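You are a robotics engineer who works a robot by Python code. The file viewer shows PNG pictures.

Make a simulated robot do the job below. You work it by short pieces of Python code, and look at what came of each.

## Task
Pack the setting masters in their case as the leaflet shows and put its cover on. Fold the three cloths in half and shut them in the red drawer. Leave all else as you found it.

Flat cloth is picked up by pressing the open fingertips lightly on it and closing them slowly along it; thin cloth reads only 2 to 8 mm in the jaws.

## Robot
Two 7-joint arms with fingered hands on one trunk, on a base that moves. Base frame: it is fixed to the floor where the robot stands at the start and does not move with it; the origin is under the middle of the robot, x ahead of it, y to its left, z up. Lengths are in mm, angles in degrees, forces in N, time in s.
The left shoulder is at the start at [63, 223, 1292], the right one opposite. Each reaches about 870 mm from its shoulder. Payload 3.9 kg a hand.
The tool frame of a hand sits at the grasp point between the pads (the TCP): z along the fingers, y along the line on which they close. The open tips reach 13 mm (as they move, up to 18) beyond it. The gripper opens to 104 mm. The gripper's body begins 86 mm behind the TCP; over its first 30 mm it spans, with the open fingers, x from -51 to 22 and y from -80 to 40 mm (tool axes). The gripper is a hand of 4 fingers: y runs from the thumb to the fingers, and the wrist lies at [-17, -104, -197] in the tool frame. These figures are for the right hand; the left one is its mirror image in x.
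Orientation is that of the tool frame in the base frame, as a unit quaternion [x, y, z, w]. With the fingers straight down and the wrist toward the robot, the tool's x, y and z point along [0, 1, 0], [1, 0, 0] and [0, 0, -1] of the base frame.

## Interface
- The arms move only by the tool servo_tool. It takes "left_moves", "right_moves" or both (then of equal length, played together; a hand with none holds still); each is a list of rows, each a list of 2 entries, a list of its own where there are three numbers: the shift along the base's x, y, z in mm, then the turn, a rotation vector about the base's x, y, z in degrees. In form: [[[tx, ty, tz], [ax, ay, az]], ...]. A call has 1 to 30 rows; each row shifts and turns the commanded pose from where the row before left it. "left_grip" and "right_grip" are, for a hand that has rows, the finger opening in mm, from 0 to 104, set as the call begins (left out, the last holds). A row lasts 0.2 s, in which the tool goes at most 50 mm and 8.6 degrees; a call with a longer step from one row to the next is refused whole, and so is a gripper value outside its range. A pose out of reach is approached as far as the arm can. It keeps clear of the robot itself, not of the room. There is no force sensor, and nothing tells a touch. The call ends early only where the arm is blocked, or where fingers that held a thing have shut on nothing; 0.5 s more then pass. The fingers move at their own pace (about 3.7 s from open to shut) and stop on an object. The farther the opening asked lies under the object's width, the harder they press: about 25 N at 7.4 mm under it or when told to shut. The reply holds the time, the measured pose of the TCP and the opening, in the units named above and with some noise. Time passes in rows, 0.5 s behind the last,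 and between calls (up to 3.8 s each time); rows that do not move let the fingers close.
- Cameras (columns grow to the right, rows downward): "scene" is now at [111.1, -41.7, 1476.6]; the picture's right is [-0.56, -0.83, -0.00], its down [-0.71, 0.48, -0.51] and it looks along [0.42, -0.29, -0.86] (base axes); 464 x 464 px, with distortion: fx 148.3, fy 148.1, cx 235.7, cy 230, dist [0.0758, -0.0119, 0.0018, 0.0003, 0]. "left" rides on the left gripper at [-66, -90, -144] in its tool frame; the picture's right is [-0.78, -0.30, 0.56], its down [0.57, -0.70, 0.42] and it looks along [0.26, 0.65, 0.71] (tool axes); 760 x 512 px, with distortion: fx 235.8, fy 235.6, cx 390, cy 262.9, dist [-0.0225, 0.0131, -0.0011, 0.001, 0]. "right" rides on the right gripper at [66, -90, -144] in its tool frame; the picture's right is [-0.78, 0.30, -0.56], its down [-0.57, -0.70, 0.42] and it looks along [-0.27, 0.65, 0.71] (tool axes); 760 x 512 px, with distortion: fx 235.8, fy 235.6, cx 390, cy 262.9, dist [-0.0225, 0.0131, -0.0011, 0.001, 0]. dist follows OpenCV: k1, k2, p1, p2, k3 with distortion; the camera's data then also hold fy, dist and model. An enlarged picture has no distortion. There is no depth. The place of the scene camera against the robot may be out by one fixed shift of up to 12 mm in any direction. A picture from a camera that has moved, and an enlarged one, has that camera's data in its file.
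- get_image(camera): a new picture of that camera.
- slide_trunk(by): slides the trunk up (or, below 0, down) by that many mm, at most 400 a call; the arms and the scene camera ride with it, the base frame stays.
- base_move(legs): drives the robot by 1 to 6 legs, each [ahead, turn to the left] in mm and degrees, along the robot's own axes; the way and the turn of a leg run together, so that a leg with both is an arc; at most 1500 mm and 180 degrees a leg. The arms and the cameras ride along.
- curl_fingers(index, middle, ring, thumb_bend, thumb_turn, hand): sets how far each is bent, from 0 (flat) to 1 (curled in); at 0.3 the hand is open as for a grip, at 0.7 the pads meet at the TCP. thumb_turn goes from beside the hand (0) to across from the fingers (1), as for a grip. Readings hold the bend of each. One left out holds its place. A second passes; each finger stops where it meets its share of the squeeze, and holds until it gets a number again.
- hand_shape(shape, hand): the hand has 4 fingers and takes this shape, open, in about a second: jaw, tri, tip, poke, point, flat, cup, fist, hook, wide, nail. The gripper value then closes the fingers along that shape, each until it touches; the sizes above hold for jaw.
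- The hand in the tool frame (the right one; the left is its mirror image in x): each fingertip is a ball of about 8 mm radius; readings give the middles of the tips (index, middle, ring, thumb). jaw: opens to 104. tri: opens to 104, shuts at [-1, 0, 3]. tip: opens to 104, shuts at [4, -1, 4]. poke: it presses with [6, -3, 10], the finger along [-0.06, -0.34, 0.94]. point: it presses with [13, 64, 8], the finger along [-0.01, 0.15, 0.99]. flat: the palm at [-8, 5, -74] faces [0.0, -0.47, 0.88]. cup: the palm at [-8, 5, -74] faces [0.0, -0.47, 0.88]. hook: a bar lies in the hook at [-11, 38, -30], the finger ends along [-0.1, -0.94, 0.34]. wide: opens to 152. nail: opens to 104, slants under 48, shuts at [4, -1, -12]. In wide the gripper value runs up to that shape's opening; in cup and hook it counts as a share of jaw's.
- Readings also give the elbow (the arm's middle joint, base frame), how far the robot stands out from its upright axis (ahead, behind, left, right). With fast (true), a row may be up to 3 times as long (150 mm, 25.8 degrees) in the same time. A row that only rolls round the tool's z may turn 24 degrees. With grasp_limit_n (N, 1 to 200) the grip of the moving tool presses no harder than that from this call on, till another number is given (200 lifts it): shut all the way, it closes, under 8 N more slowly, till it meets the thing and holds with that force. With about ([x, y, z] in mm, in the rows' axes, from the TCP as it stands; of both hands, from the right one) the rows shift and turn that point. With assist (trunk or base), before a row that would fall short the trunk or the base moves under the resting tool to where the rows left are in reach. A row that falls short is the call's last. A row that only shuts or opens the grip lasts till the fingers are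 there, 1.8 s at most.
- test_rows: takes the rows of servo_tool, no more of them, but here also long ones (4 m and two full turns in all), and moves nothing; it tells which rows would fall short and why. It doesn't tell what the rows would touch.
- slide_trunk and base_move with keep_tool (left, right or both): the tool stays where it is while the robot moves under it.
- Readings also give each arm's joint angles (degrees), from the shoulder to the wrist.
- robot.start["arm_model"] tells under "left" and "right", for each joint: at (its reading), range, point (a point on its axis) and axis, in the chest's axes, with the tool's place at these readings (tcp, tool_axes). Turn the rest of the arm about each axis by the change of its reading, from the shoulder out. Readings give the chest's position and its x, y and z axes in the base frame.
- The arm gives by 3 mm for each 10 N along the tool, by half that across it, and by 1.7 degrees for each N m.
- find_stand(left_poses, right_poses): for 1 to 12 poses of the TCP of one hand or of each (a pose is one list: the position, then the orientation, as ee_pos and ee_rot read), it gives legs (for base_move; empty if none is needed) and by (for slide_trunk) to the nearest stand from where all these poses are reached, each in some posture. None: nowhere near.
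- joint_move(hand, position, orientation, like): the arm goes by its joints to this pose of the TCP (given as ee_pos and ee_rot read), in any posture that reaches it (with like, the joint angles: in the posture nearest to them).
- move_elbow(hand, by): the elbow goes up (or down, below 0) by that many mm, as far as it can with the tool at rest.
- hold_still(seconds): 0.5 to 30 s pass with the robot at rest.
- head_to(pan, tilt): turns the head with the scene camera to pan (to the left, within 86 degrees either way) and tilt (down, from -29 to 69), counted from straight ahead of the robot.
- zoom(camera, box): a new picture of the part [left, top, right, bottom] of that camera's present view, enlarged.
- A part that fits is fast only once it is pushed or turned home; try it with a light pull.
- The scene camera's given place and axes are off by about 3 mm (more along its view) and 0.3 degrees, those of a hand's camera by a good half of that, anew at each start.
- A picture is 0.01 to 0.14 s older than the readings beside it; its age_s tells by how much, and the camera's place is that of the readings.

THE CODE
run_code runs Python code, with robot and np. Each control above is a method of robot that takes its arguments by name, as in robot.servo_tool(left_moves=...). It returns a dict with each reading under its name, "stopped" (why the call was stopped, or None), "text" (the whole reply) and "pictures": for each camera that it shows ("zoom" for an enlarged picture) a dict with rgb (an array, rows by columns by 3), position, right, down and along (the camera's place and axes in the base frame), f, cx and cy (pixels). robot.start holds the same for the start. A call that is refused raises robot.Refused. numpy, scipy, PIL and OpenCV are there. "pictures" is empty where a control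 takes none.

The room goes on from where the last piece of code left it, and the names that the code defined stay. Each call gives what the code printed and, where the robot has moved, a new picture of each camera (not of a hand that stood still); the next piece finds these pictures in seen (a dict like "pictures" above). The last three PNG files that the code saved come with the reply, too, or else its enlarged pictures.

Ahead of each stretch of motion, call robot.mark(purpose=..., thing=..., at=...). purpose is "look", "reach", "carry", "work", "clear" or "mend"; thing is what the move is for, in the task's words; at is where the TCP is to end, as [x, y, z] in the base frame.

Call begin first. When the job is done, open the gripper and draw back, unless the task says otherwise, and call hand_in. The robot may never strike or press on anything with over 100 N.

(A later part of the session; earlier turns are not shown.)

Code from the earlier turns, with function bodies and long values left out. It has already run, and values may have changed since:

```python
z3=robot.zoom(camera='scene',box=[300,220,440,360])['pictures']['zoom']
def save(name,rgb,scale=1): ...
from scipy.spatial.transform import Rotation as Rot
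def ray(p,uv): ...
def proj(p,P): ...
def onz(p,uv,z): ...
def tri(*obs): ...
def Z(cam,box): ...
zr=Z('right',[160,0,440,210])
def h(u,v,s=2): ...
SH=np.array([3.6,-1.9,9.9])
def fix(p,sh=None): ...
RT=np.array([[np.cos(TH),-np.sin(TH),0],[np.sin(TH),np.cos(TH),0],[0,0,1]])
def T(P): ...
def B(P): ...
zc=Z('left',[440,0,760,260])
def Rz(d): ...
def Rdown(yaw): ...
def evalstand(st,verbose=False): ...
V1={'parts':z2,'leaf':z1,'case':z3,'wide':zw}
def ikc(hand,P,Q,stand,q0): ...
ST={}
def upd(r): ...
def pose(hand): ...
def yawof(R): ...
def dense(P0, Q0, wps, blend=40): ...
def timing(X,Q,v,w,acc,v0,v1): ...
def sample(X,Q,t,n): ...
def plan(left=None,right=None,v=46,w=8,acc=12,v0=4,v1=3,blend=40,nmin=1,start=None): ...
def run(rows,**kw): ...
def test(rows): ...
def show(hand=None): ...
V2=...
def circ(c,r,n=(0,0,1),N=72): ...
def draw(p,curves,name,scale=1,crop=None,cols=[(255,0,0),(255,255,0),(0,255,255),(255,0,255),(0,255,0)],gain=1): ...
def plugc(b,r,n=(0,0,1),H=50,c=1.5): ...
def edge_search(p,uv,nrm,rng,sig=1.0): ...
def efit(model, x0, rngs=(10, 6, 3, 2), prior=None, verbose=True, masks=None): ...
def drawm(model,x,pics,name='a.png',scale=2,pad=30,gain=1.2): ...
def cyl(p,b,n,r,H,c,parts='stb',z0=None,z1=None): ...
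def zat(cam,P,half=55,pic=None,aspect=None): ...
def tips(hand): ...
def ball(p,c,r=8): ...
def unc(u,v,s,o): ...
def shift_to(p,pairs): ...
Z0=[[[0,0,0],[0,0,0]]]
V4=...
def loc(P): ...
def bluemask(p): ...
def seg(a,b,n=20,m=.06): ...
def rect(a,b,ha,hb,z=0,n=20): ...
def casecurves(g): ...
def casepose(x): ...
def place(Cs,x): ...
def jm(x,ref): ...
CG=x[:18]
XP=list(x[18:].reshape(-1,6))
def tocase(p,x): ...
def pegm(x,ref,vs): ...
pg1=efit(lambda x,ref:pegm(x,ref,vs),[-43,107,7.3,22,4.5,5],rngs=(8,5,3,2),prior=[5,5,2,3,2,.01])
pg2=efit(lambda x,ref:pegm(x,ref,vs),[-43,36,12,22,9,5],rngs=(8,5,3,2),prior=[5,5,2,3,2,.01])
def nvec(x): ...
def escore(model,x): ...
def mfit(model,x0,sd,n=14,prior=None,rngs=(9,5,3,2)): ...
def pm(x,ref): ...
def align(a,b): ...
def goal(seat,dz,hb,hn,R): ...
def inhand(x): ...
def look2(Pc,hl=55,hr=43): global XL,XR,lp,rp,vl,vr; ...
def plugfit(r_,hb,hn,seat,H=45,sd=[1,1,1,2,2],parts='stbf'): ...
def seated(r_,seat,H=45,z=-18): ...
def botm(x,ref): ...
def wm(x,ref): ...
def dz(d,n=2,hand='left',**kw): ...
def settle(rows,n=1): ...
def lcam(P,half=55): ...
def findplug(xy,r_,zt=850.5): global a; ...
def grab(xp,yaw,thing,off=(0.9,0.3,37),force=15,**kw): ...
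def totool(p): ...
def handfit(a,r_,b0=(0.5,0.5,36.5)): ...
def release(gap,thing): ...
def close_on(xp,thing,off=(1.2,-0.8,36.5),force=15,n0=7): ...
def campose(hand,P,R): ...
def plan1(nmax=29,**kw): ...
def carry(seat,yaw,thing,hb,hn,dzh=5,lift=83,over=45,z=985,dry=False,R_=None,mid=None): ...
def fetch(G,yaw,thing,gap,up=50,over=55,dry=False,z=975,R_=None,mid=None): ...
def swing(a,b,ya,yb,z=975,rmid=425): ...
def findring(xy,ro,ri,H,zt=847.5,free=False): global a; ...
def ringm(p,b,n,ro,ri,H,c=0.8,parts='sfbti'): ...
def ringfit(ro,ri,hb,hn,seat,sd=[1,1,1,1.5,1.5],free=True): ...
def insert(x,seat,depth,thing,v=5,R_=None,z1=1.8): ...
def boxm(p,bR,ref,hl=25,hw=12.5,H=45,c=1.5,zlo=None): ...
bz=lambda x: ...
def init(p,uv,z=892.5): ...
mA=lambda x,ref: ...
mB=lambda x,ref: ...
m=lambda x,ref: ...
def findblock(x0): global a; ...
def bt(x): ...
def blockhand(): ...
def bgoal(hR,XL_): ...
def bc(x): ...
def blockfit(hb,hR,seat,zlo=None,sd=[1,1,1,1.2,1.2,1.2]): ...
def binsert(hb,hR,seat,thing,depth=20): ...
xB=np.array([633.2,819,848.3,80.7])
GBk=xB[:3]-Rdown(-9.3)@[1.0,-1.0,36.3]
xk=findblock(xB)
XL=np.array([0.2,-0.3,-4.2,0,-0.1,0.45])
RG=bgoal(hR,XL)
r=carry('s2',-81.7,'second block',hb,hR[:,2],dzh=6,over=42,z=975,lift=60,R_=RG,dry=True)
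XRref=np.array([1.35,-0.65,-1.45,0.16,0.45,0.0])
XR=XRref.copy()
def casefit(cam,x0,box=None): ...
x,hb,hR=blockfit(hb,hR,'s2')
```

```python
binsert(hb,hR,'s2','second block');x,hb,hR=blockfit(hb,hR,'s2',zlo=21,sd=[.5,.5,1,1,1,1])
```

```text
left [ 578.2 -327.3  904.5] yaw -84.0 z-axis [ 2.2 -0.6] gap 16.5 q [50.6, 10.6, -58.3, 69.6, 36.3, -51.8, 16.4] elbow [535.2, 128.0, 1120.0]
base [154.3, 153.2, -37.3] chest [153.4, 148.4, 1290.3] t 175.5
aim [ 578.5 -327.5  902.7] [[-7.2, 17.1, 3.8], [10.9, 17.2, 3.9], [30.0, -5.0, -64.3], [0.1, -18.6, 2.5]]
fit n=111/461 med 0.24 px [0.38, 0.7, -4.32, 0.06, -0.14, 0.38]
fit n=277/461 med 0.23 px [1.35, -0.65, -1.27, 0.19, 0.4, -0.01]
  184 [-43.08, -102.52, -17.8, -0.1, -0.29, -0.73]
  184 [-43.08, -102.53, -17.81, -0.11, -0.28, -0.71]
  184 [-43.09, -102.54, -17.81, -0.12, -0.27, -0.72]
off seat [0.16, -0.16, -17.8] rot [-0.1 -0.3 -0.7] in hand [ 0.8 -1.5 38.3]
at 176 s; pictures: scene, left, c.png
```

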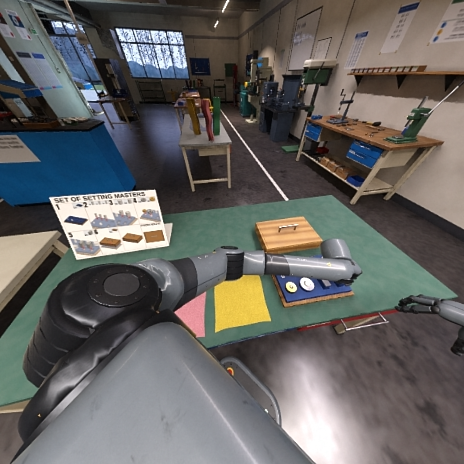

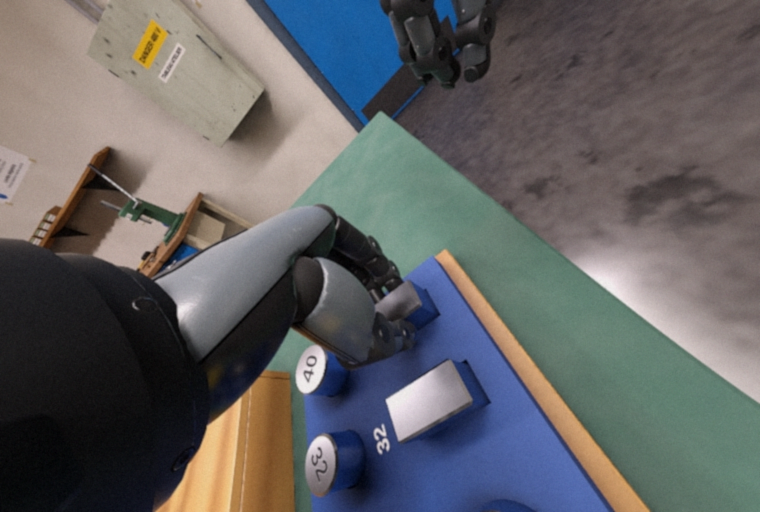

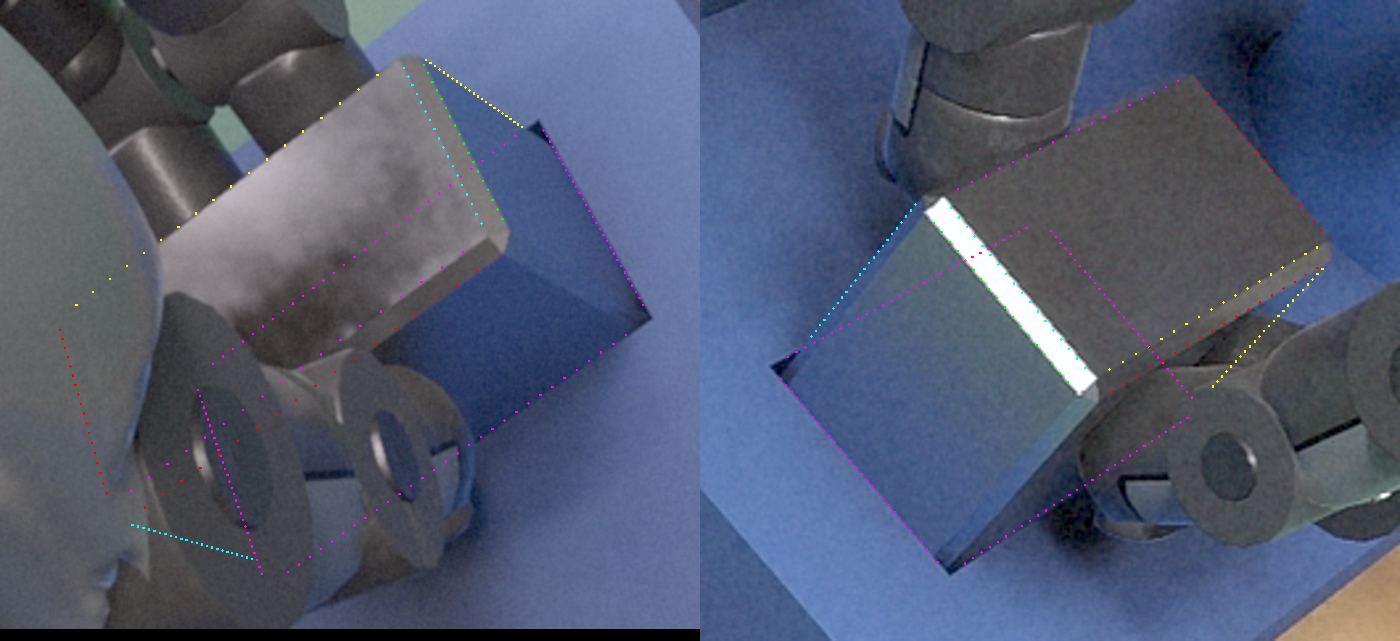

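```python
cs=tocase(fix(z3),XP[6]);cr=tocase(V4['r'],XP[5]);cl=tocase(V2['l_cover'],XP[0]);cr1=tocase(zr,XP[2]);cl1=tocase(V1['l_cover'],XP[3])
for nm,o in {'top nl':[(cs,h(224,229)),(cr,(497,58)),(cl1,(217,405))],'top fl':[(cs,h(243,49)),(cr,(619,88)),(cl1,(157,345))],'top nr':[(cs,h(759,402)),(cr1,(662,206))],'top fr':[(cs,h(690,172)),(cr1,(689,130))],
 'bot nl':[(cs,h(194,270)),(cr,(452,117))],'bot nr':[(cs,h(686,445)),(cr1,(612,281))],'post l':[(cs,h(393,173)),(cr,(623,167)),(cl1,(281,248))],'post r':[(cs,h(538,216)),(cr,(675,254)),(cl1,(376,143))],'bar l':[(cs,h(406,141)),(cr,(650,132)),(cl1,(242,203))],'bar r':[(cs,h(588,192)),(cr,(715,235)),(cl1,(354,70))]}.items(): print(nm,tri(*o))
```

```text
top nl (array([153.8, 140.8,  23.2]), [2.2, 3.6, 2.5])
top fl (array([355. , 138.4,  24.7]), [0.9, 1.6, 0.8])
top nr (array([ 153.7, -160.3,   25.4]), [0.6, 0.6])
top fr (array([ 353.3, -159.5,   27.8]), [0.5, 0.5])
bot nl (array([158.3, 138.3, -36.4]), [0.2, 0.2])
bot nr (array([ 153.2, -159.6,  -33.3]), [0.3, 0.3])
post l (array([255.7,  35. ,  27.7]), [0.5, 0.3, 0.5])
post r (array([257.7, -55.6,  26.3]), [1.1, 0.7, 1.0])
bar l (array([253.4,  41.7,  61.9]), [1.0, 0.6, 1.4])
bar r (array([253.1, -63.3,  63.2]), [1.5, 0.9, 1.0])
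at 176 s; pictures: none, as the robot has not moved
```

```python
def barm(p,c,d,r_,L):
    c=np.array(c,float);d=np.array(d,float);w=np.array(p['position'])-c;w-=d*(w@d);w/=np.linalg.norm(w);s=np.cross(d,w)
    return [(p,seg(c+sg*r_*s-d*L,c+sg*r_*s+d*L,20)) for sg in(1,-1)]
def coverm(p,bR,ref,ha,hb_,H,zb=36,rb=5.5,top=True):
    # frame: middle of the top face
    b,Rb=bR;b=np.array(b,float);w=(np.array(p['position'])-ref[0])@ref[1];W=lambda C:(p,b+C@Rb.T);out=[W(s) for s in rect(0,0,ha,hb_,0,30)]
    vis={}
    for ax,sg in((0,1),(0,-1),(1,1),(1,-1)):
        vis[ax,sg]=sg*w[ax]>[101,150.5][ax]+15
        if vis[ax,sg]:
            pt=(lambda t,z:[sg*ha,t*hb_,z]) if ax==0 else (lambda t,z:[t*ha,sg*hb_,z]);out.append(W(seg(pt(-1,-H),pt(1,-H),30)))
    for sa in(1,-1):
        for sb in(1,-1):
            if vis[0,sa] or vis[1,sb]: out.append(W(seg([sa*ha,sb*hb_,0],[sa*ha,sb*hb_,-H],14)))
    if zb: out+=barm(p,b+Rb@[0,0,zb],Rb[:,1],rb,50)
    return out
t,Rm=casepose(XR);crn=tocase(Z('right',[345,55,495,205]),XR)
vs=[cs,cr,cl,cr1,cl1,crn]
m=lambda x,ref:sum([coverm(p,bz(x),bz(ref),*x[4:]) for p in vs],[])
xc=mfit(m,[254,-10,26,0,101,150.5,58,36,5.5],[1,1,.5,.3,.3,.3,.5,.5,.1],n=4,prior=[5,5,3,3,2,2,3,3,1],rngs=(10,6,3,2));drawm(m,xc,vs[:2],'a.png',2);drawm(m,xc,[cl,crn],'b.png',2)
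wall=Z('right',[410,150,470,205]);save('c.png',wall['rgb'])
```

```text
908 [253.92, -10.09, 25.52, -0.06, 101.0, 150.33, 58.26, 36.3, 5.74]
  908 [253.94, -10.08, 25.52, -0.06, 100.99, 150.33, 58.27, 36.29, 5.74]
  907 [253.95, -10.09, 25.52, -0.06, 101.0, 150.34, 58.27, 36.29, 5.74]
at 176 s; pictures: a.png, b.png, c.png
```

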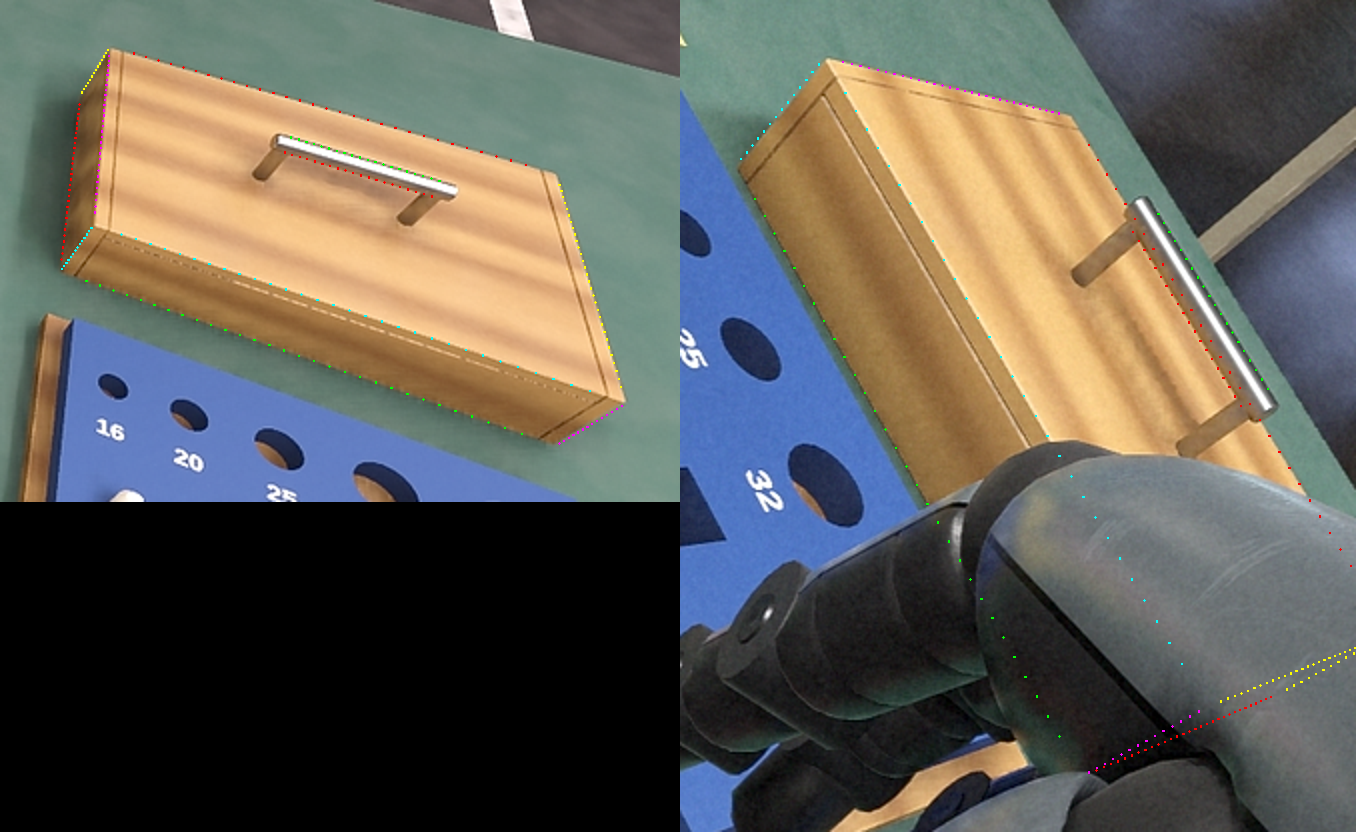

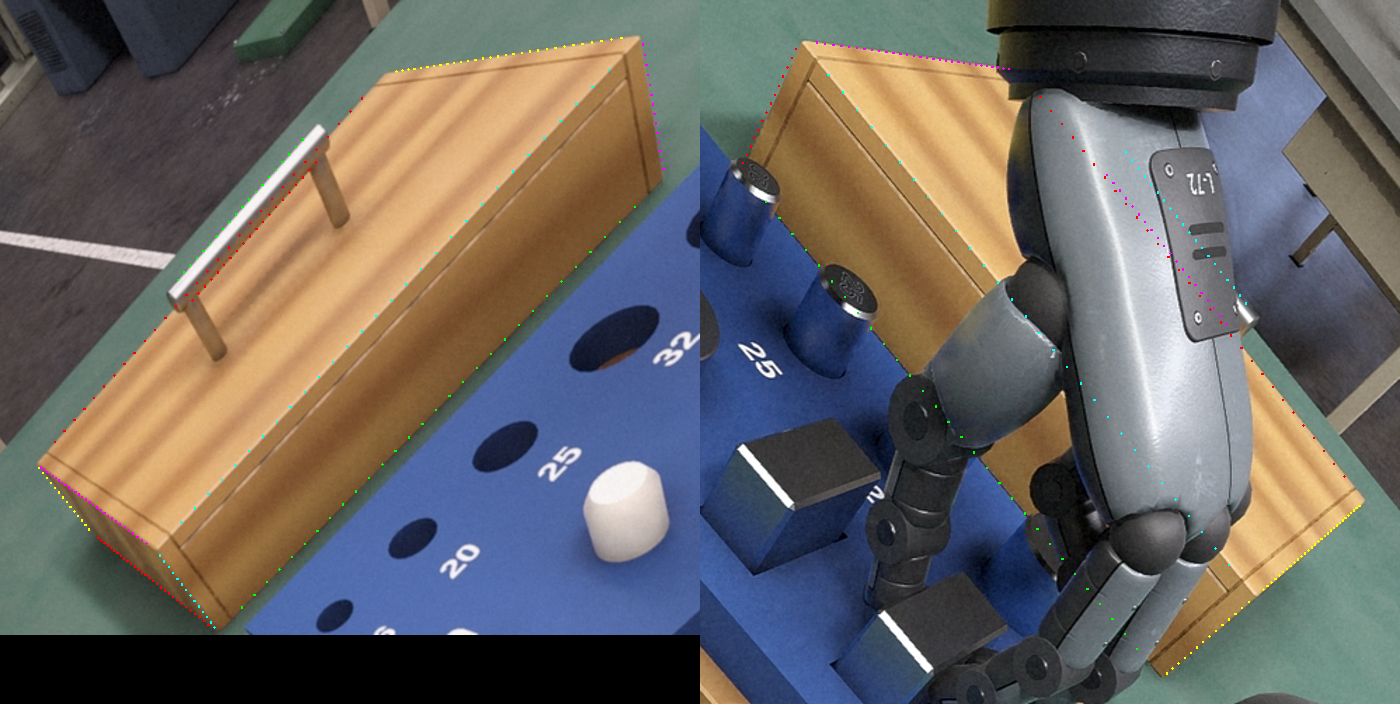

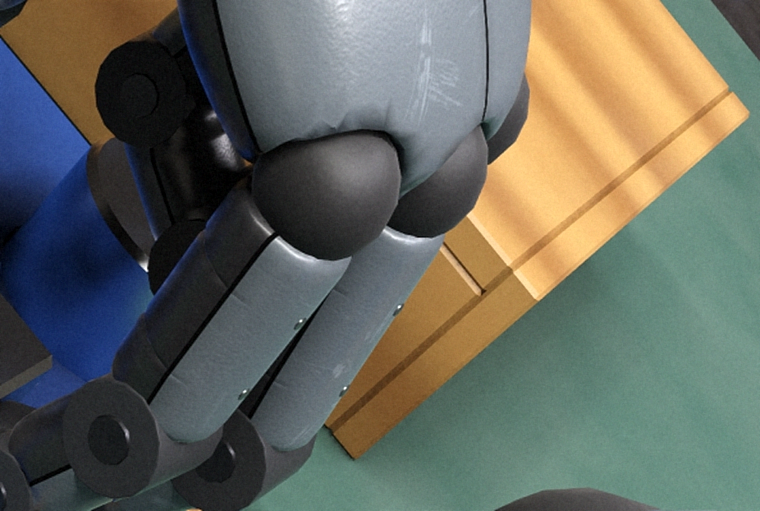

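```python
gr=robot.get_image(camera='right')['pictures']['right']
zd1=Z('right',[215,160,400,380]);zd2=Z('right',[330,300,550,490])
save('a.png',zd1['rgb']);save('b.png',zd2['rgb'])
print('bar l',[T(x) for x in tri((V1['r_handle'],(81,177)),(zc,(427,279)),(V4['l'],(686,184)))[:1]],tri((V1['r_handle'],(81,177)),(zc,(427,279)))[1])
print('post l base',T(tri((V1['r_handle'],(133,125)),(zc,(381,263)))[0]),'post r base',T(tri((V1['r_handle'],(423,263)),(zc,(613,57)))[0]))
print('front bl',T(tri((V1['r_drawer'],(203,283)),(zc,(208,473)))[0]),'front tl',T(tri((V1['r_drawer'],(117,70)),(zc,(166,385)))[0]))
def onu(p,uv,u):
    o,v=ray(p,uv);o=T(o);v=T(v);return o+v*(u-o[0])/v[0]
for u in (405,415,425): print(u,onu(V1['r_handle'],(692,341),u),onu(gr,(466,431),u),onu(gr,(231,223),u),onu(gr,(238,178),u))
print('edge',T(onz(gr,(531,478),855.5)),T(onz(gr,(197,110),855.5)))
```

```text
bar l [array([ 381.9, -414. ,  747.4])] [0.1, 0.1]
post l base [ 419.6 -422.1  743.9] post r base [ 418.4 -598.4  748.6]
front bl [ 421.1 -247.3  668.9] front tl [ 423.7 -245.2  797.2]
405 [ 405.  -740.2  825.1] [ 405.  -763.3  810.4] [ 405.  -259.5  696.9] [ 405.  -261.8  814.6]
415 [ 415.  -761.7  810.3] [ 415.  -780.1  793.3] [ 415.  -247.9  673.4] [ 415.  -250.3  797.8]
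425 [ 425.  -783.2  795.4] [ 425.  -796.8  776.2] [ 425.  -236.3  649.9] [ 425.  -238.8  780.9]
edge [ 404.9 -853.4  855.5] [ 401.8 -189.2  855.5]
at 176 s; pictures: a.png, b.png
```

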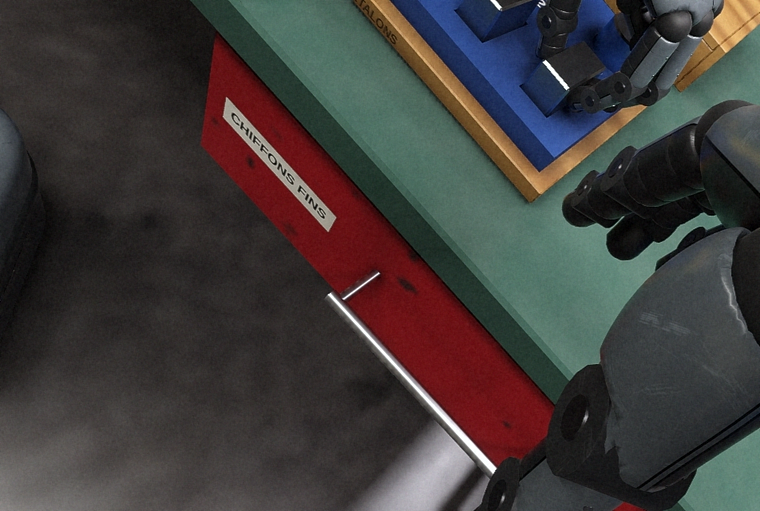

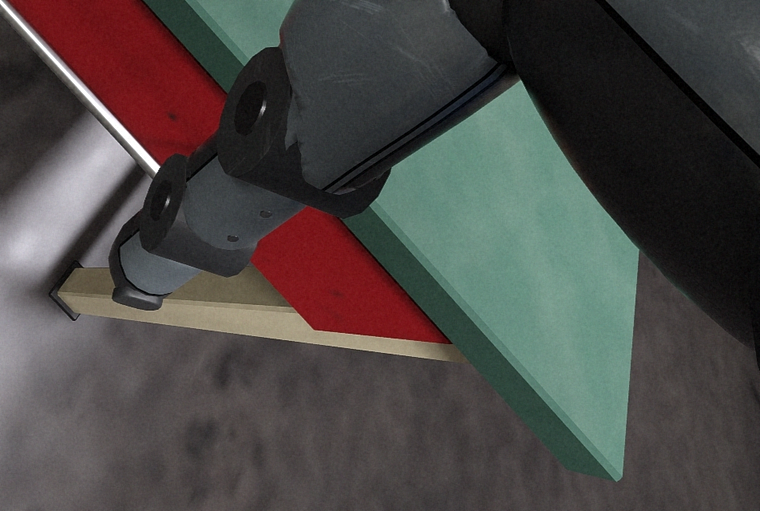

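```python
BC=np.array([153.7,148.7,0]);TURN=53.6
def unturn(P,yaw): return BC+Rz(-TURN)@(np.array(P,float)-BC),Rdown(yaw-TURN)
t,Rm=casepose(XRref);BAR=t+Rm@[253.9,-10.1,25.5+36.3];print(BAR)
Lp=unturn(B([570,70,985]),-45);Rp=unturn(BAR+[0,0,55],8.3);print(Lp[0],Rp[0])
P,R=pose('left');Pr,Rr=pose('right')
rows=plan(left=[(P+[0,0,60],R,25),Lp],right=[Rp],v=40);r=test(rows)
```

```text
[ 861.5 -193.2  946.9]
[ 393.5 -171.7  985. ] [ 298.6 -623.9 1001.9]
12 rows: every row is in reach
left fingertips at the last pose, as now bent (base frame): [[383.0, -187.0, 979.0], [402.0, -189.0, 978.0], [424.0, -171.0, 1047.0], [396.0, -153.0, 980.0]]
right fingertips at the last pose, as now bent (base frame): [[348.0, -657.0, 999.0], [333.0, -674.0, 998.0], [316.0, -691.0, 1002.0], [256.0, -581.0, 1001.0]]
at 176 s; pictures: scene
```

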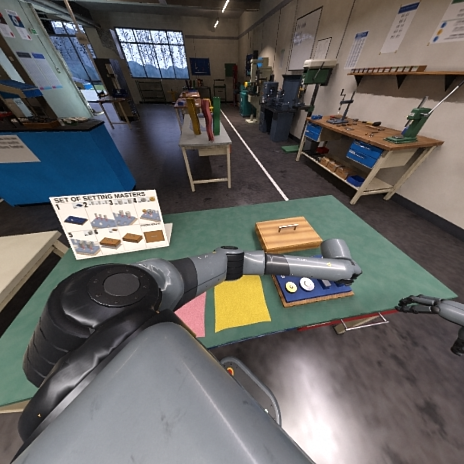

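```python
release(33,'second block')
P,R=pose('left')
robot.mark(purpose='reach',thing='cover',at=(BAR+[0,0,55]).tolist())
run(plan(left=[(P+[0,0,60],R,25),Lp],right=[Rp],v=40),right_grip=52)
upd(robot.base_move(legs=[[0,TURN]]))
upd(robot.head_to(pan=-12,tilt=55));show()
```

```text
left [554.4 154.2 984.6] yaw -44.6 z-axis [-0.3  0. ] gap 32.9 q [34.2, 26.6, -63.4, 125.6, 29.2, -74.9, 25.6] elbow [309.0, 520.1, 1078.0]
right [ 864.9 -187.  1001.3] yaw 8.9 z-axis [0.2 0.3] gap 52.1 q [10.1, 78.1, -17.6, 93.7, 63.6, -48.1, 24.4] elbow [420.9, -295.0, 1229.0]
base [147.2, 146.6, 16.8] chest [153.9, 148.4, 1290.4] t 184.4
at 184 s; pictures: scene, right, left
```

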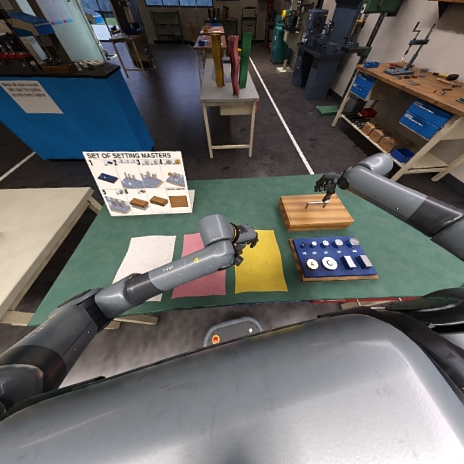

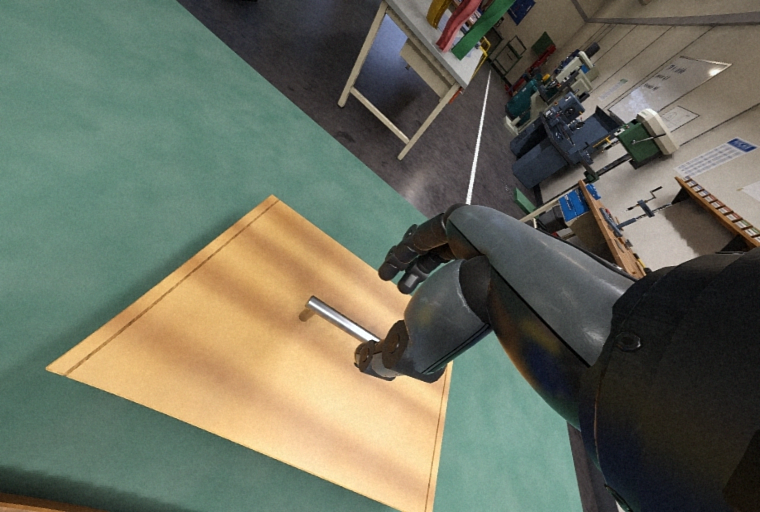

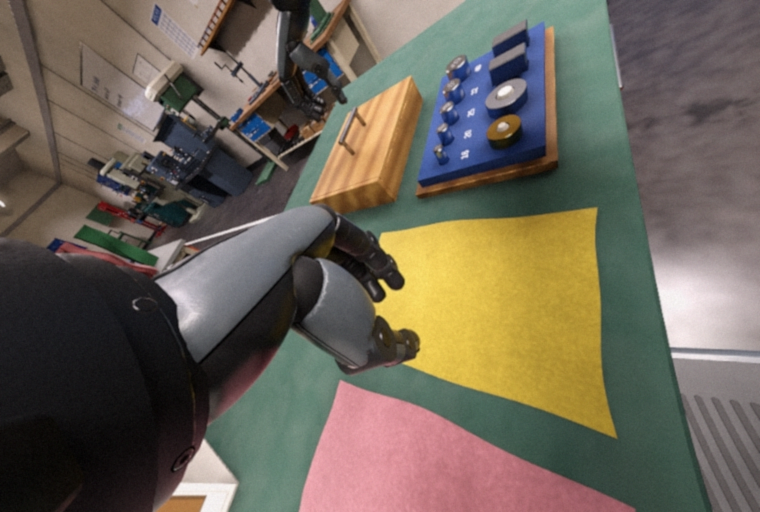

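```python
XRref=None
vL=Z('left',[400,15,580,205]);vS=Z('scene',[275,185,395,305])
def edges(x): return place(rect(0,0,CG[0],CG[1],0,40)+rect(0,0,101.3,150.6,-17.9,40)+[c for i in range(2) for c in rect(CG[13],CG[14+i],23.5,11,27.2,12)]+[circ([CG[2],CG[3+i],27.2],r_-1.5,N=30) for i,r_ in enumerate([8,10,12.5,16,20])]+[circ([*pg1[:2],18],20.2),circ([*pg2[:2],18],26.2)],x)
XL=mfit(lambda x,ref:[(vL,c) for c in edges(x)],[0.5,-2,-3.5,0,0,0.3],[2,2,2,.1,.1,.1],n=8,prior=[5,5,5,.4,.4,.4],rngs=(14,8,4,2))
vSf=fix(vS,Rz(16.8)@SH)
XS=mfit(lambda x,ref:[(vSf,c) for c in edges(x)],[2,-2,-2,0,0,0.1],[2,2,2,.1,.1,.1],n=8,prior=[5,5,5,.4,.4,.4],rngs=(14,8,4,2))
draw(vL,edges(XL),'a.png',2.2,(150,0,620,511),gain=1.4);draw(vSf,edges(XS),'b.png',3,(40,170,420,400))
vR=Z('right',[30,180,480,512]);CV=xc[4:]
def cw(x): return (x[:3],Rot.from_rotvec(np.radians(x[3:6])).as_matrix()@RT)
m=lambda x,ref:coverm(vR,cw(x),cw(ref),*CV)
xr=mfit(m,[*(BAR-[0,0,36.3]),0,0,0],[2,2,2,.1,.1,.3],n=8,prior=[8,8,5,.3,.3,1],rngs=(14,8,4,2));drawm(m,xr,[vR],'c.png',1.6)
```

```text
407 [3.35, -2.87, -5.29, 0.08, -0.15, 0.62]
  404 [3.3, -2.68, -5.17, 0.09, -0.15, 0.65]
  403 [3.32, -2.79, -5.24, 0.08, -0.14, 0.64]
  552 [5.63, -3.68, -3.75, -0.36, -0.39, 0.15]
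  551 [5.49, -3.51, -3.49, -0.32, -0.32, 0.14]
  551 [5.62, -3.65, -3.71, -0.36, -0.39, 0.14]
  125 [862.33, -190.66, 913.39, -0.36, 0.14, -0.23]
  125 [862.34, -190.61, 913.36, -0.4, 0.13, -0.23]
  125 [862.34, -190.63, 913.36, -0.39, 0.14, -0.23]
at 184 s; pictures: a.png, b.png, c.png
```

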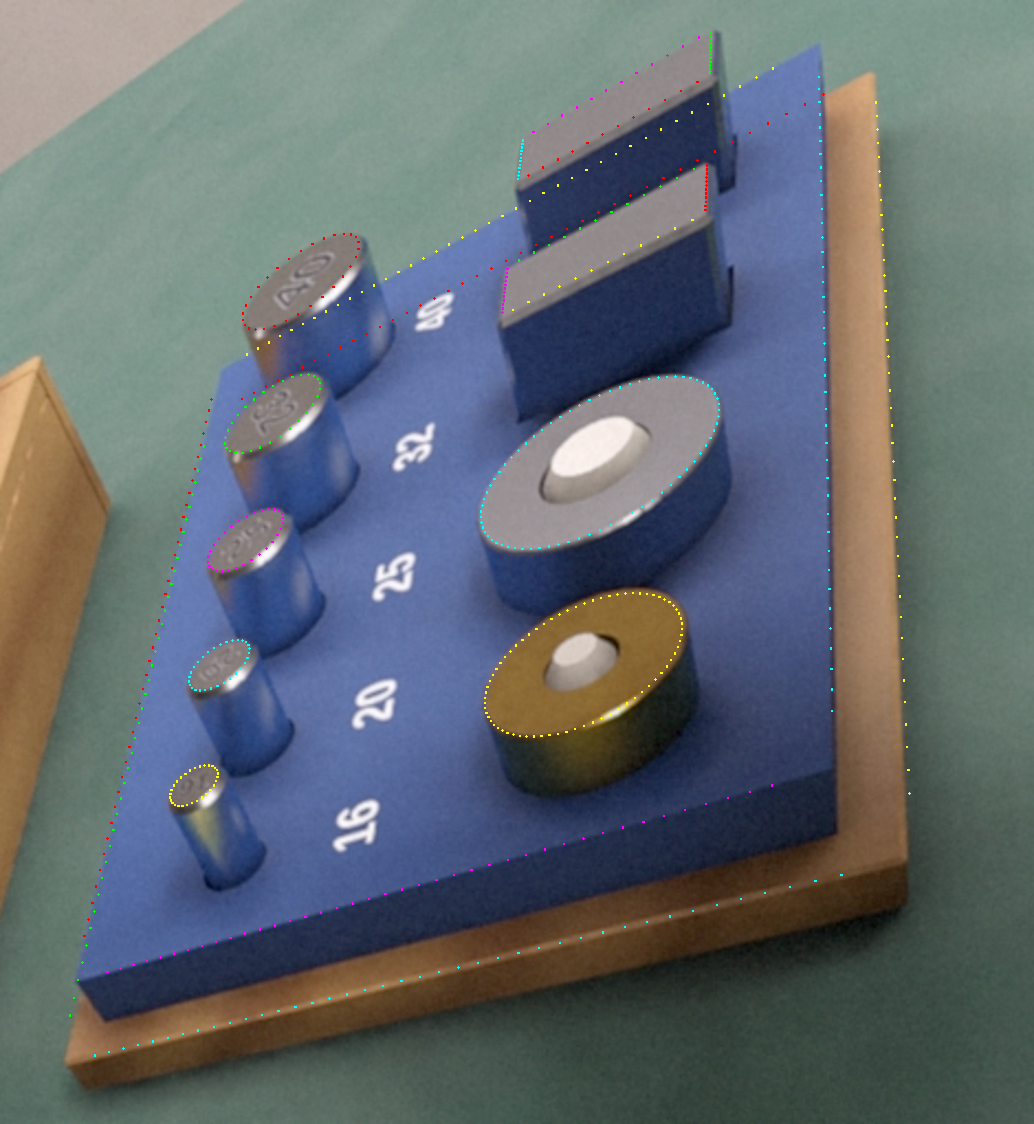

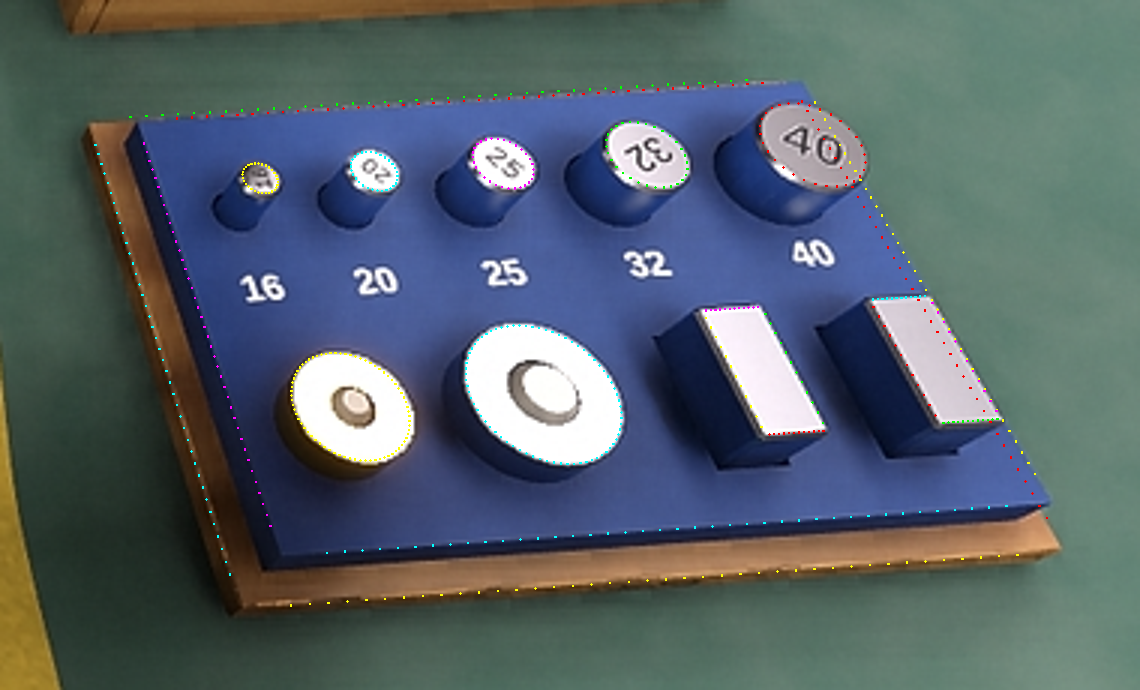

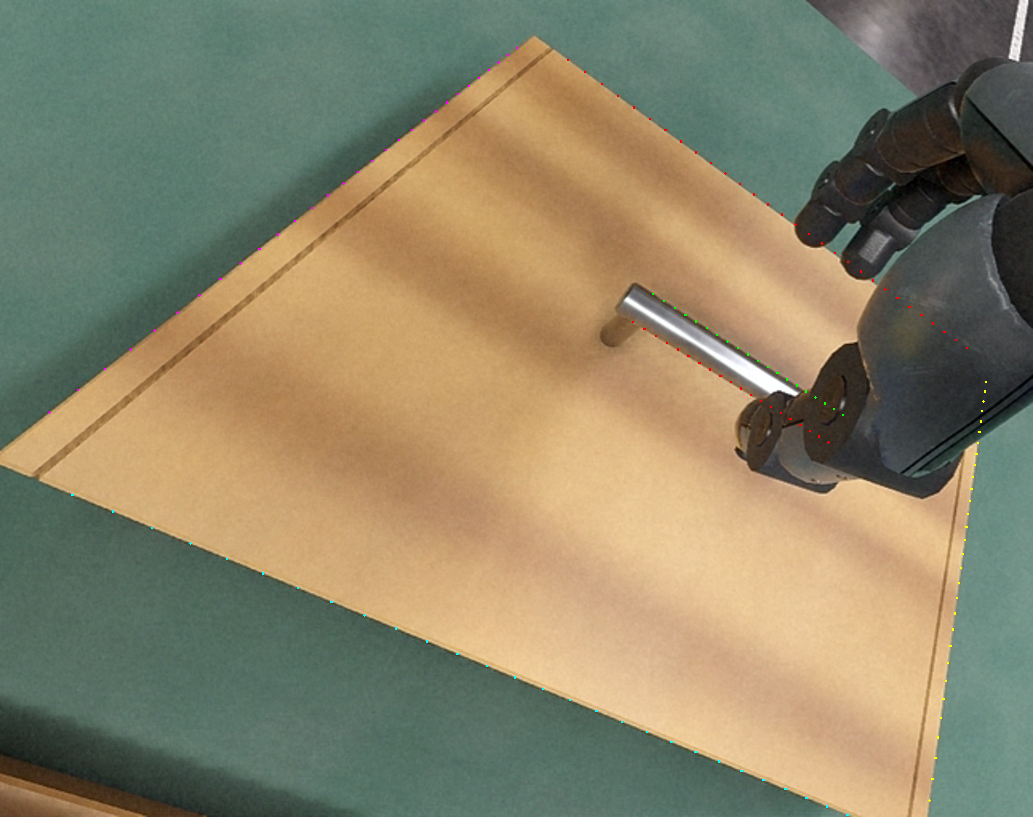

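```python
BARr=xr[:3]+[0,0,36.3];RG=Rdown(8.1);G=BARr-RG@[-7.5,0,-5]
robot.mark(purpose='reach',thing='cover',at=G.tolist())
run(plan(right=[(G+[0,0,25],RG,12),(G,RG)],acc=7),right_grip=36)
upd(robot.servo_tool(right_moves=Z0,right_grip=0,grasp_limit_n=28));show('right');print(G,ST['right_fingertips'],ST['right_bend'])
a=zat('right',G,70);b=zat('left',G,43);save('a.png',a['rgb']);save('b.png',b['rgb'])
```

```text
right [ 862.2 -183.3  945.2] yaw 7.9 z-axis [-0.3  0.3] gap 0.0 q [9.9, 72.4, -21.4, 90.5, 57.1, -44.8, 26.4] elbow [420.9, -286.1, 1200.1]
base [147.2, 146.6, 16.8] chest [155.1, 147.9, 1290.4] t 188.4
[ 861.3 -183.2  944.7] [[6.6, 5.1, 5.6], [-11.0, 5.0, 3.0], [-30.4, 8.8, -0.2], [-0.7, -7.7, 2.2]] [0.7, 0.71, 0.7, 0.69, 1.0]
at 188 s; pictures: scene, right, a.png, b.png
```

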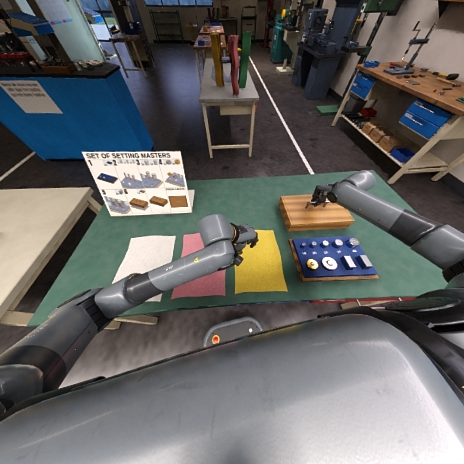

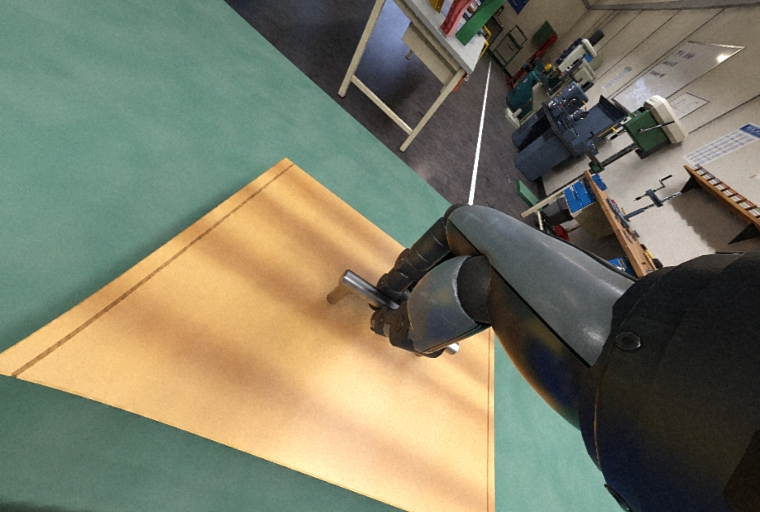

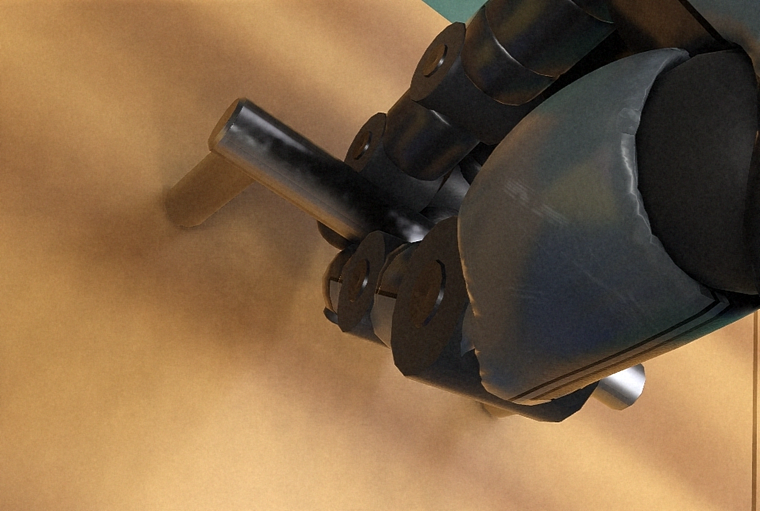

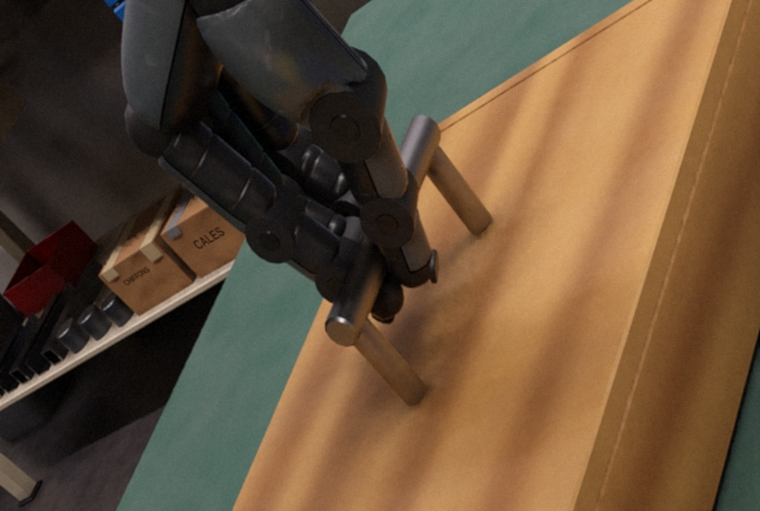

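```python
P,R=pose('right');robot.mark(purpose='carry',thing='cover',at=(P+[0,0,88]).tolist())
run(settle(plan(right=[(P+[0,0,88],R)],v=22,acc=4,v0=2,v1=2),2));show('right');print(ST['right_fingertips'])
def coverfit(x0,sd=[2,2,2,2,2,1]):
    global cL,cS,cR
    t,Rm=casepose(XL);b,Rb=bc(x0);cs_=np.array([[sa*101,sb*150,z] for sa in(1,-1) for sb in(1,-1) for z in(0,-58,40)])@Rb.T+b
    def view(cam,X,sh=0):
        p=robot.get_image(camera=cam)['pictures'][cam];t,Rm=casepose(X);uv=proj(fix(p,np.zeros(3)+sh),cs_@Rm.T+t);H,W=p['rgb'].shape[:2]
        return tocase(fix(Z(cam,[*np.maximum(uv.min(0)-14,0),*np.minimum(uv.max(0)+14,[W,H])]),np.zeros(3)+sh),X)
    cL=view('left',XL);cS=view('scene',XS,Rz(16.8)@SH)
    m=lambda x,ref:coverm(cL,bc(x),bc(ref),*CV)+coverm(cS,bc(x),bc(ref),*CV)
    x=mfit(m,x0,sd,n=12,prior=[9,9,9,9,9,5],rngs=(24,14,8,4,2));drawm(m,x,[cL,cS],'c.png',2,40);return x
xk=coverfit([254,-10,25.5+85,0,0,0])
```

```text
right [ 861.3 -182.5 1033.1] yaw 7.9 z-axis [-0.2  0.1] gap 0.0 q [9.6, 80.7, -14.4, 97.0, 64.9, -52.2, 26.7] elbow [419.1, -299.1, 1243.1]
base [147.2, 146.6, 16.8] chest [155.2, 147.8, 1290.4] t 191.3
[[6.6, 5.1, 5.6], [-11.0, 5.0, 3.0], [-30.4, 8.8, -0.2], [-0.4, -8.1, 2.0]]
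  383 [254.84, -11.17, 116.68, -1.46, 0.35, -0.35]
  383 [254.85, -11.18, 116.68, -1.46, 0.35, -0.35]
  383 [254.84, -11.18, 116.68, -1.46, 0.35, -0.35]
at 191 s; pictures: scene, right, c.png
```

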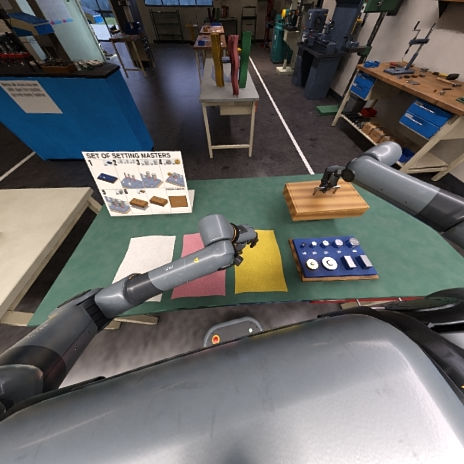

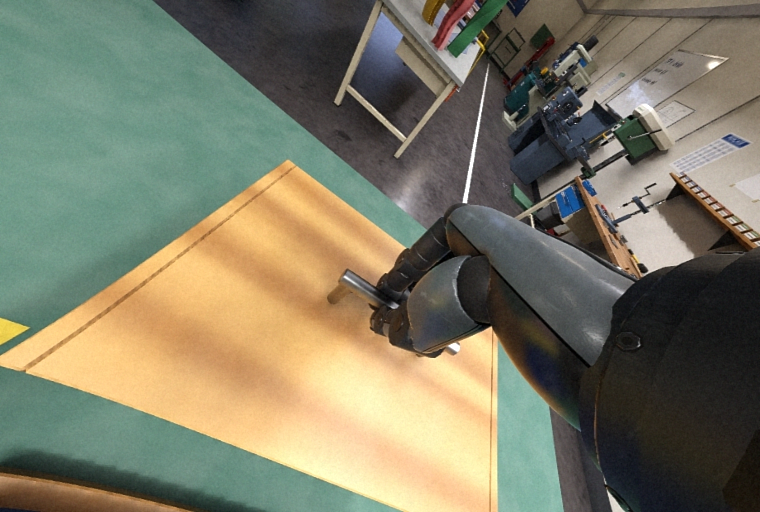

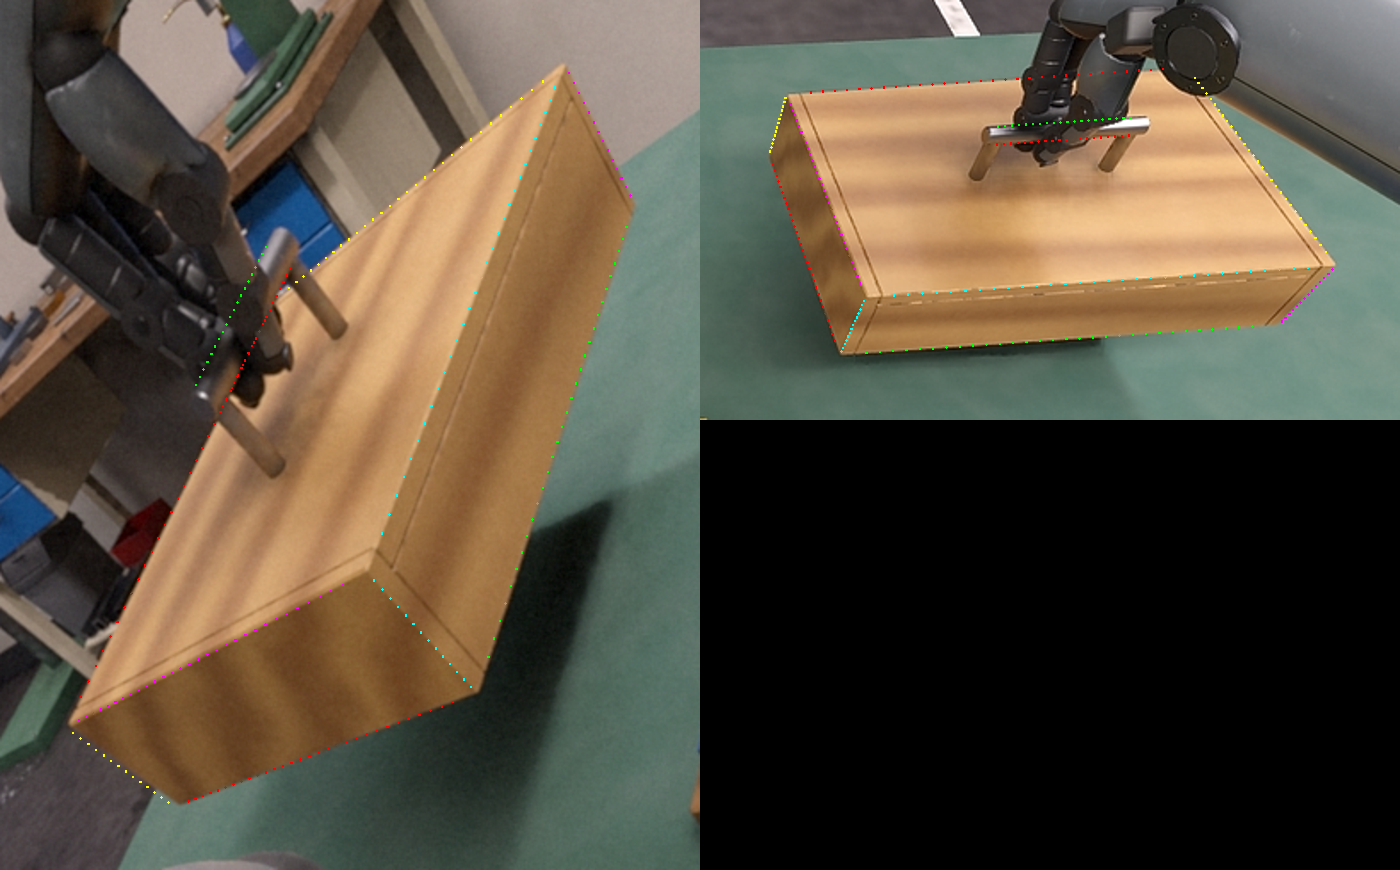

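```python
RC=Rz(8.3+0.25)
def covergoal(x,z):
    P,R=pose('right');b,Rb=bc(x);Rn=RC@Rb.T@RC.T@R
    # the cover's top middle, as seen from the TCP
    off=R@np.array([-7.5,0,-5.])+RC@Rb@[0,0,-36.3];top=P+off;goal_=top+RC@(np.array([0,0,z])-b)
    return goal_-Rn@R.T@off,Rn
G,RG=covergoal(xk,58.3+8);P,R=pose('right');print(G,yawof(RG))
robot.mark(purpose='carry',thing='cover',at=G.tolist())
run(settle(plan(right=[(G+[0,0,44],RG,20),(G,RG)],v=30,acc=5,v0=2,v1=2),2));show('right')
xk=coverfit([0,0,66.3,0,0,0],[2,2,2,.7,.7,.5])
```

```text
[ 607.5 -210.2  982.9] 8.216259146063136
right [ 607.6 -209.9  983.8] yaw 8.4 z-axis [0.1 1.3] gap 0.0 q [-50.0, 44.0, 30.1, 137.8, 49.6, -57.0, 13.8] elbow [156.0, -281.0, 1166.9]
base [147.2, 146.6, 16.8] chest [154.9, 147.8, 1290.5] t 194.8
  277 [-1.14, -4.02, 69.98, -0.18, -0.41, 0.18]
  277 [-1.13, -4.03, 69.94, -0.16, -0.42, 0.19]
  277 [-1.13, -4.02, 69.99, -0.18, -0.41, 0.19]
at 195 s; pictures: scene, right, c.png
```

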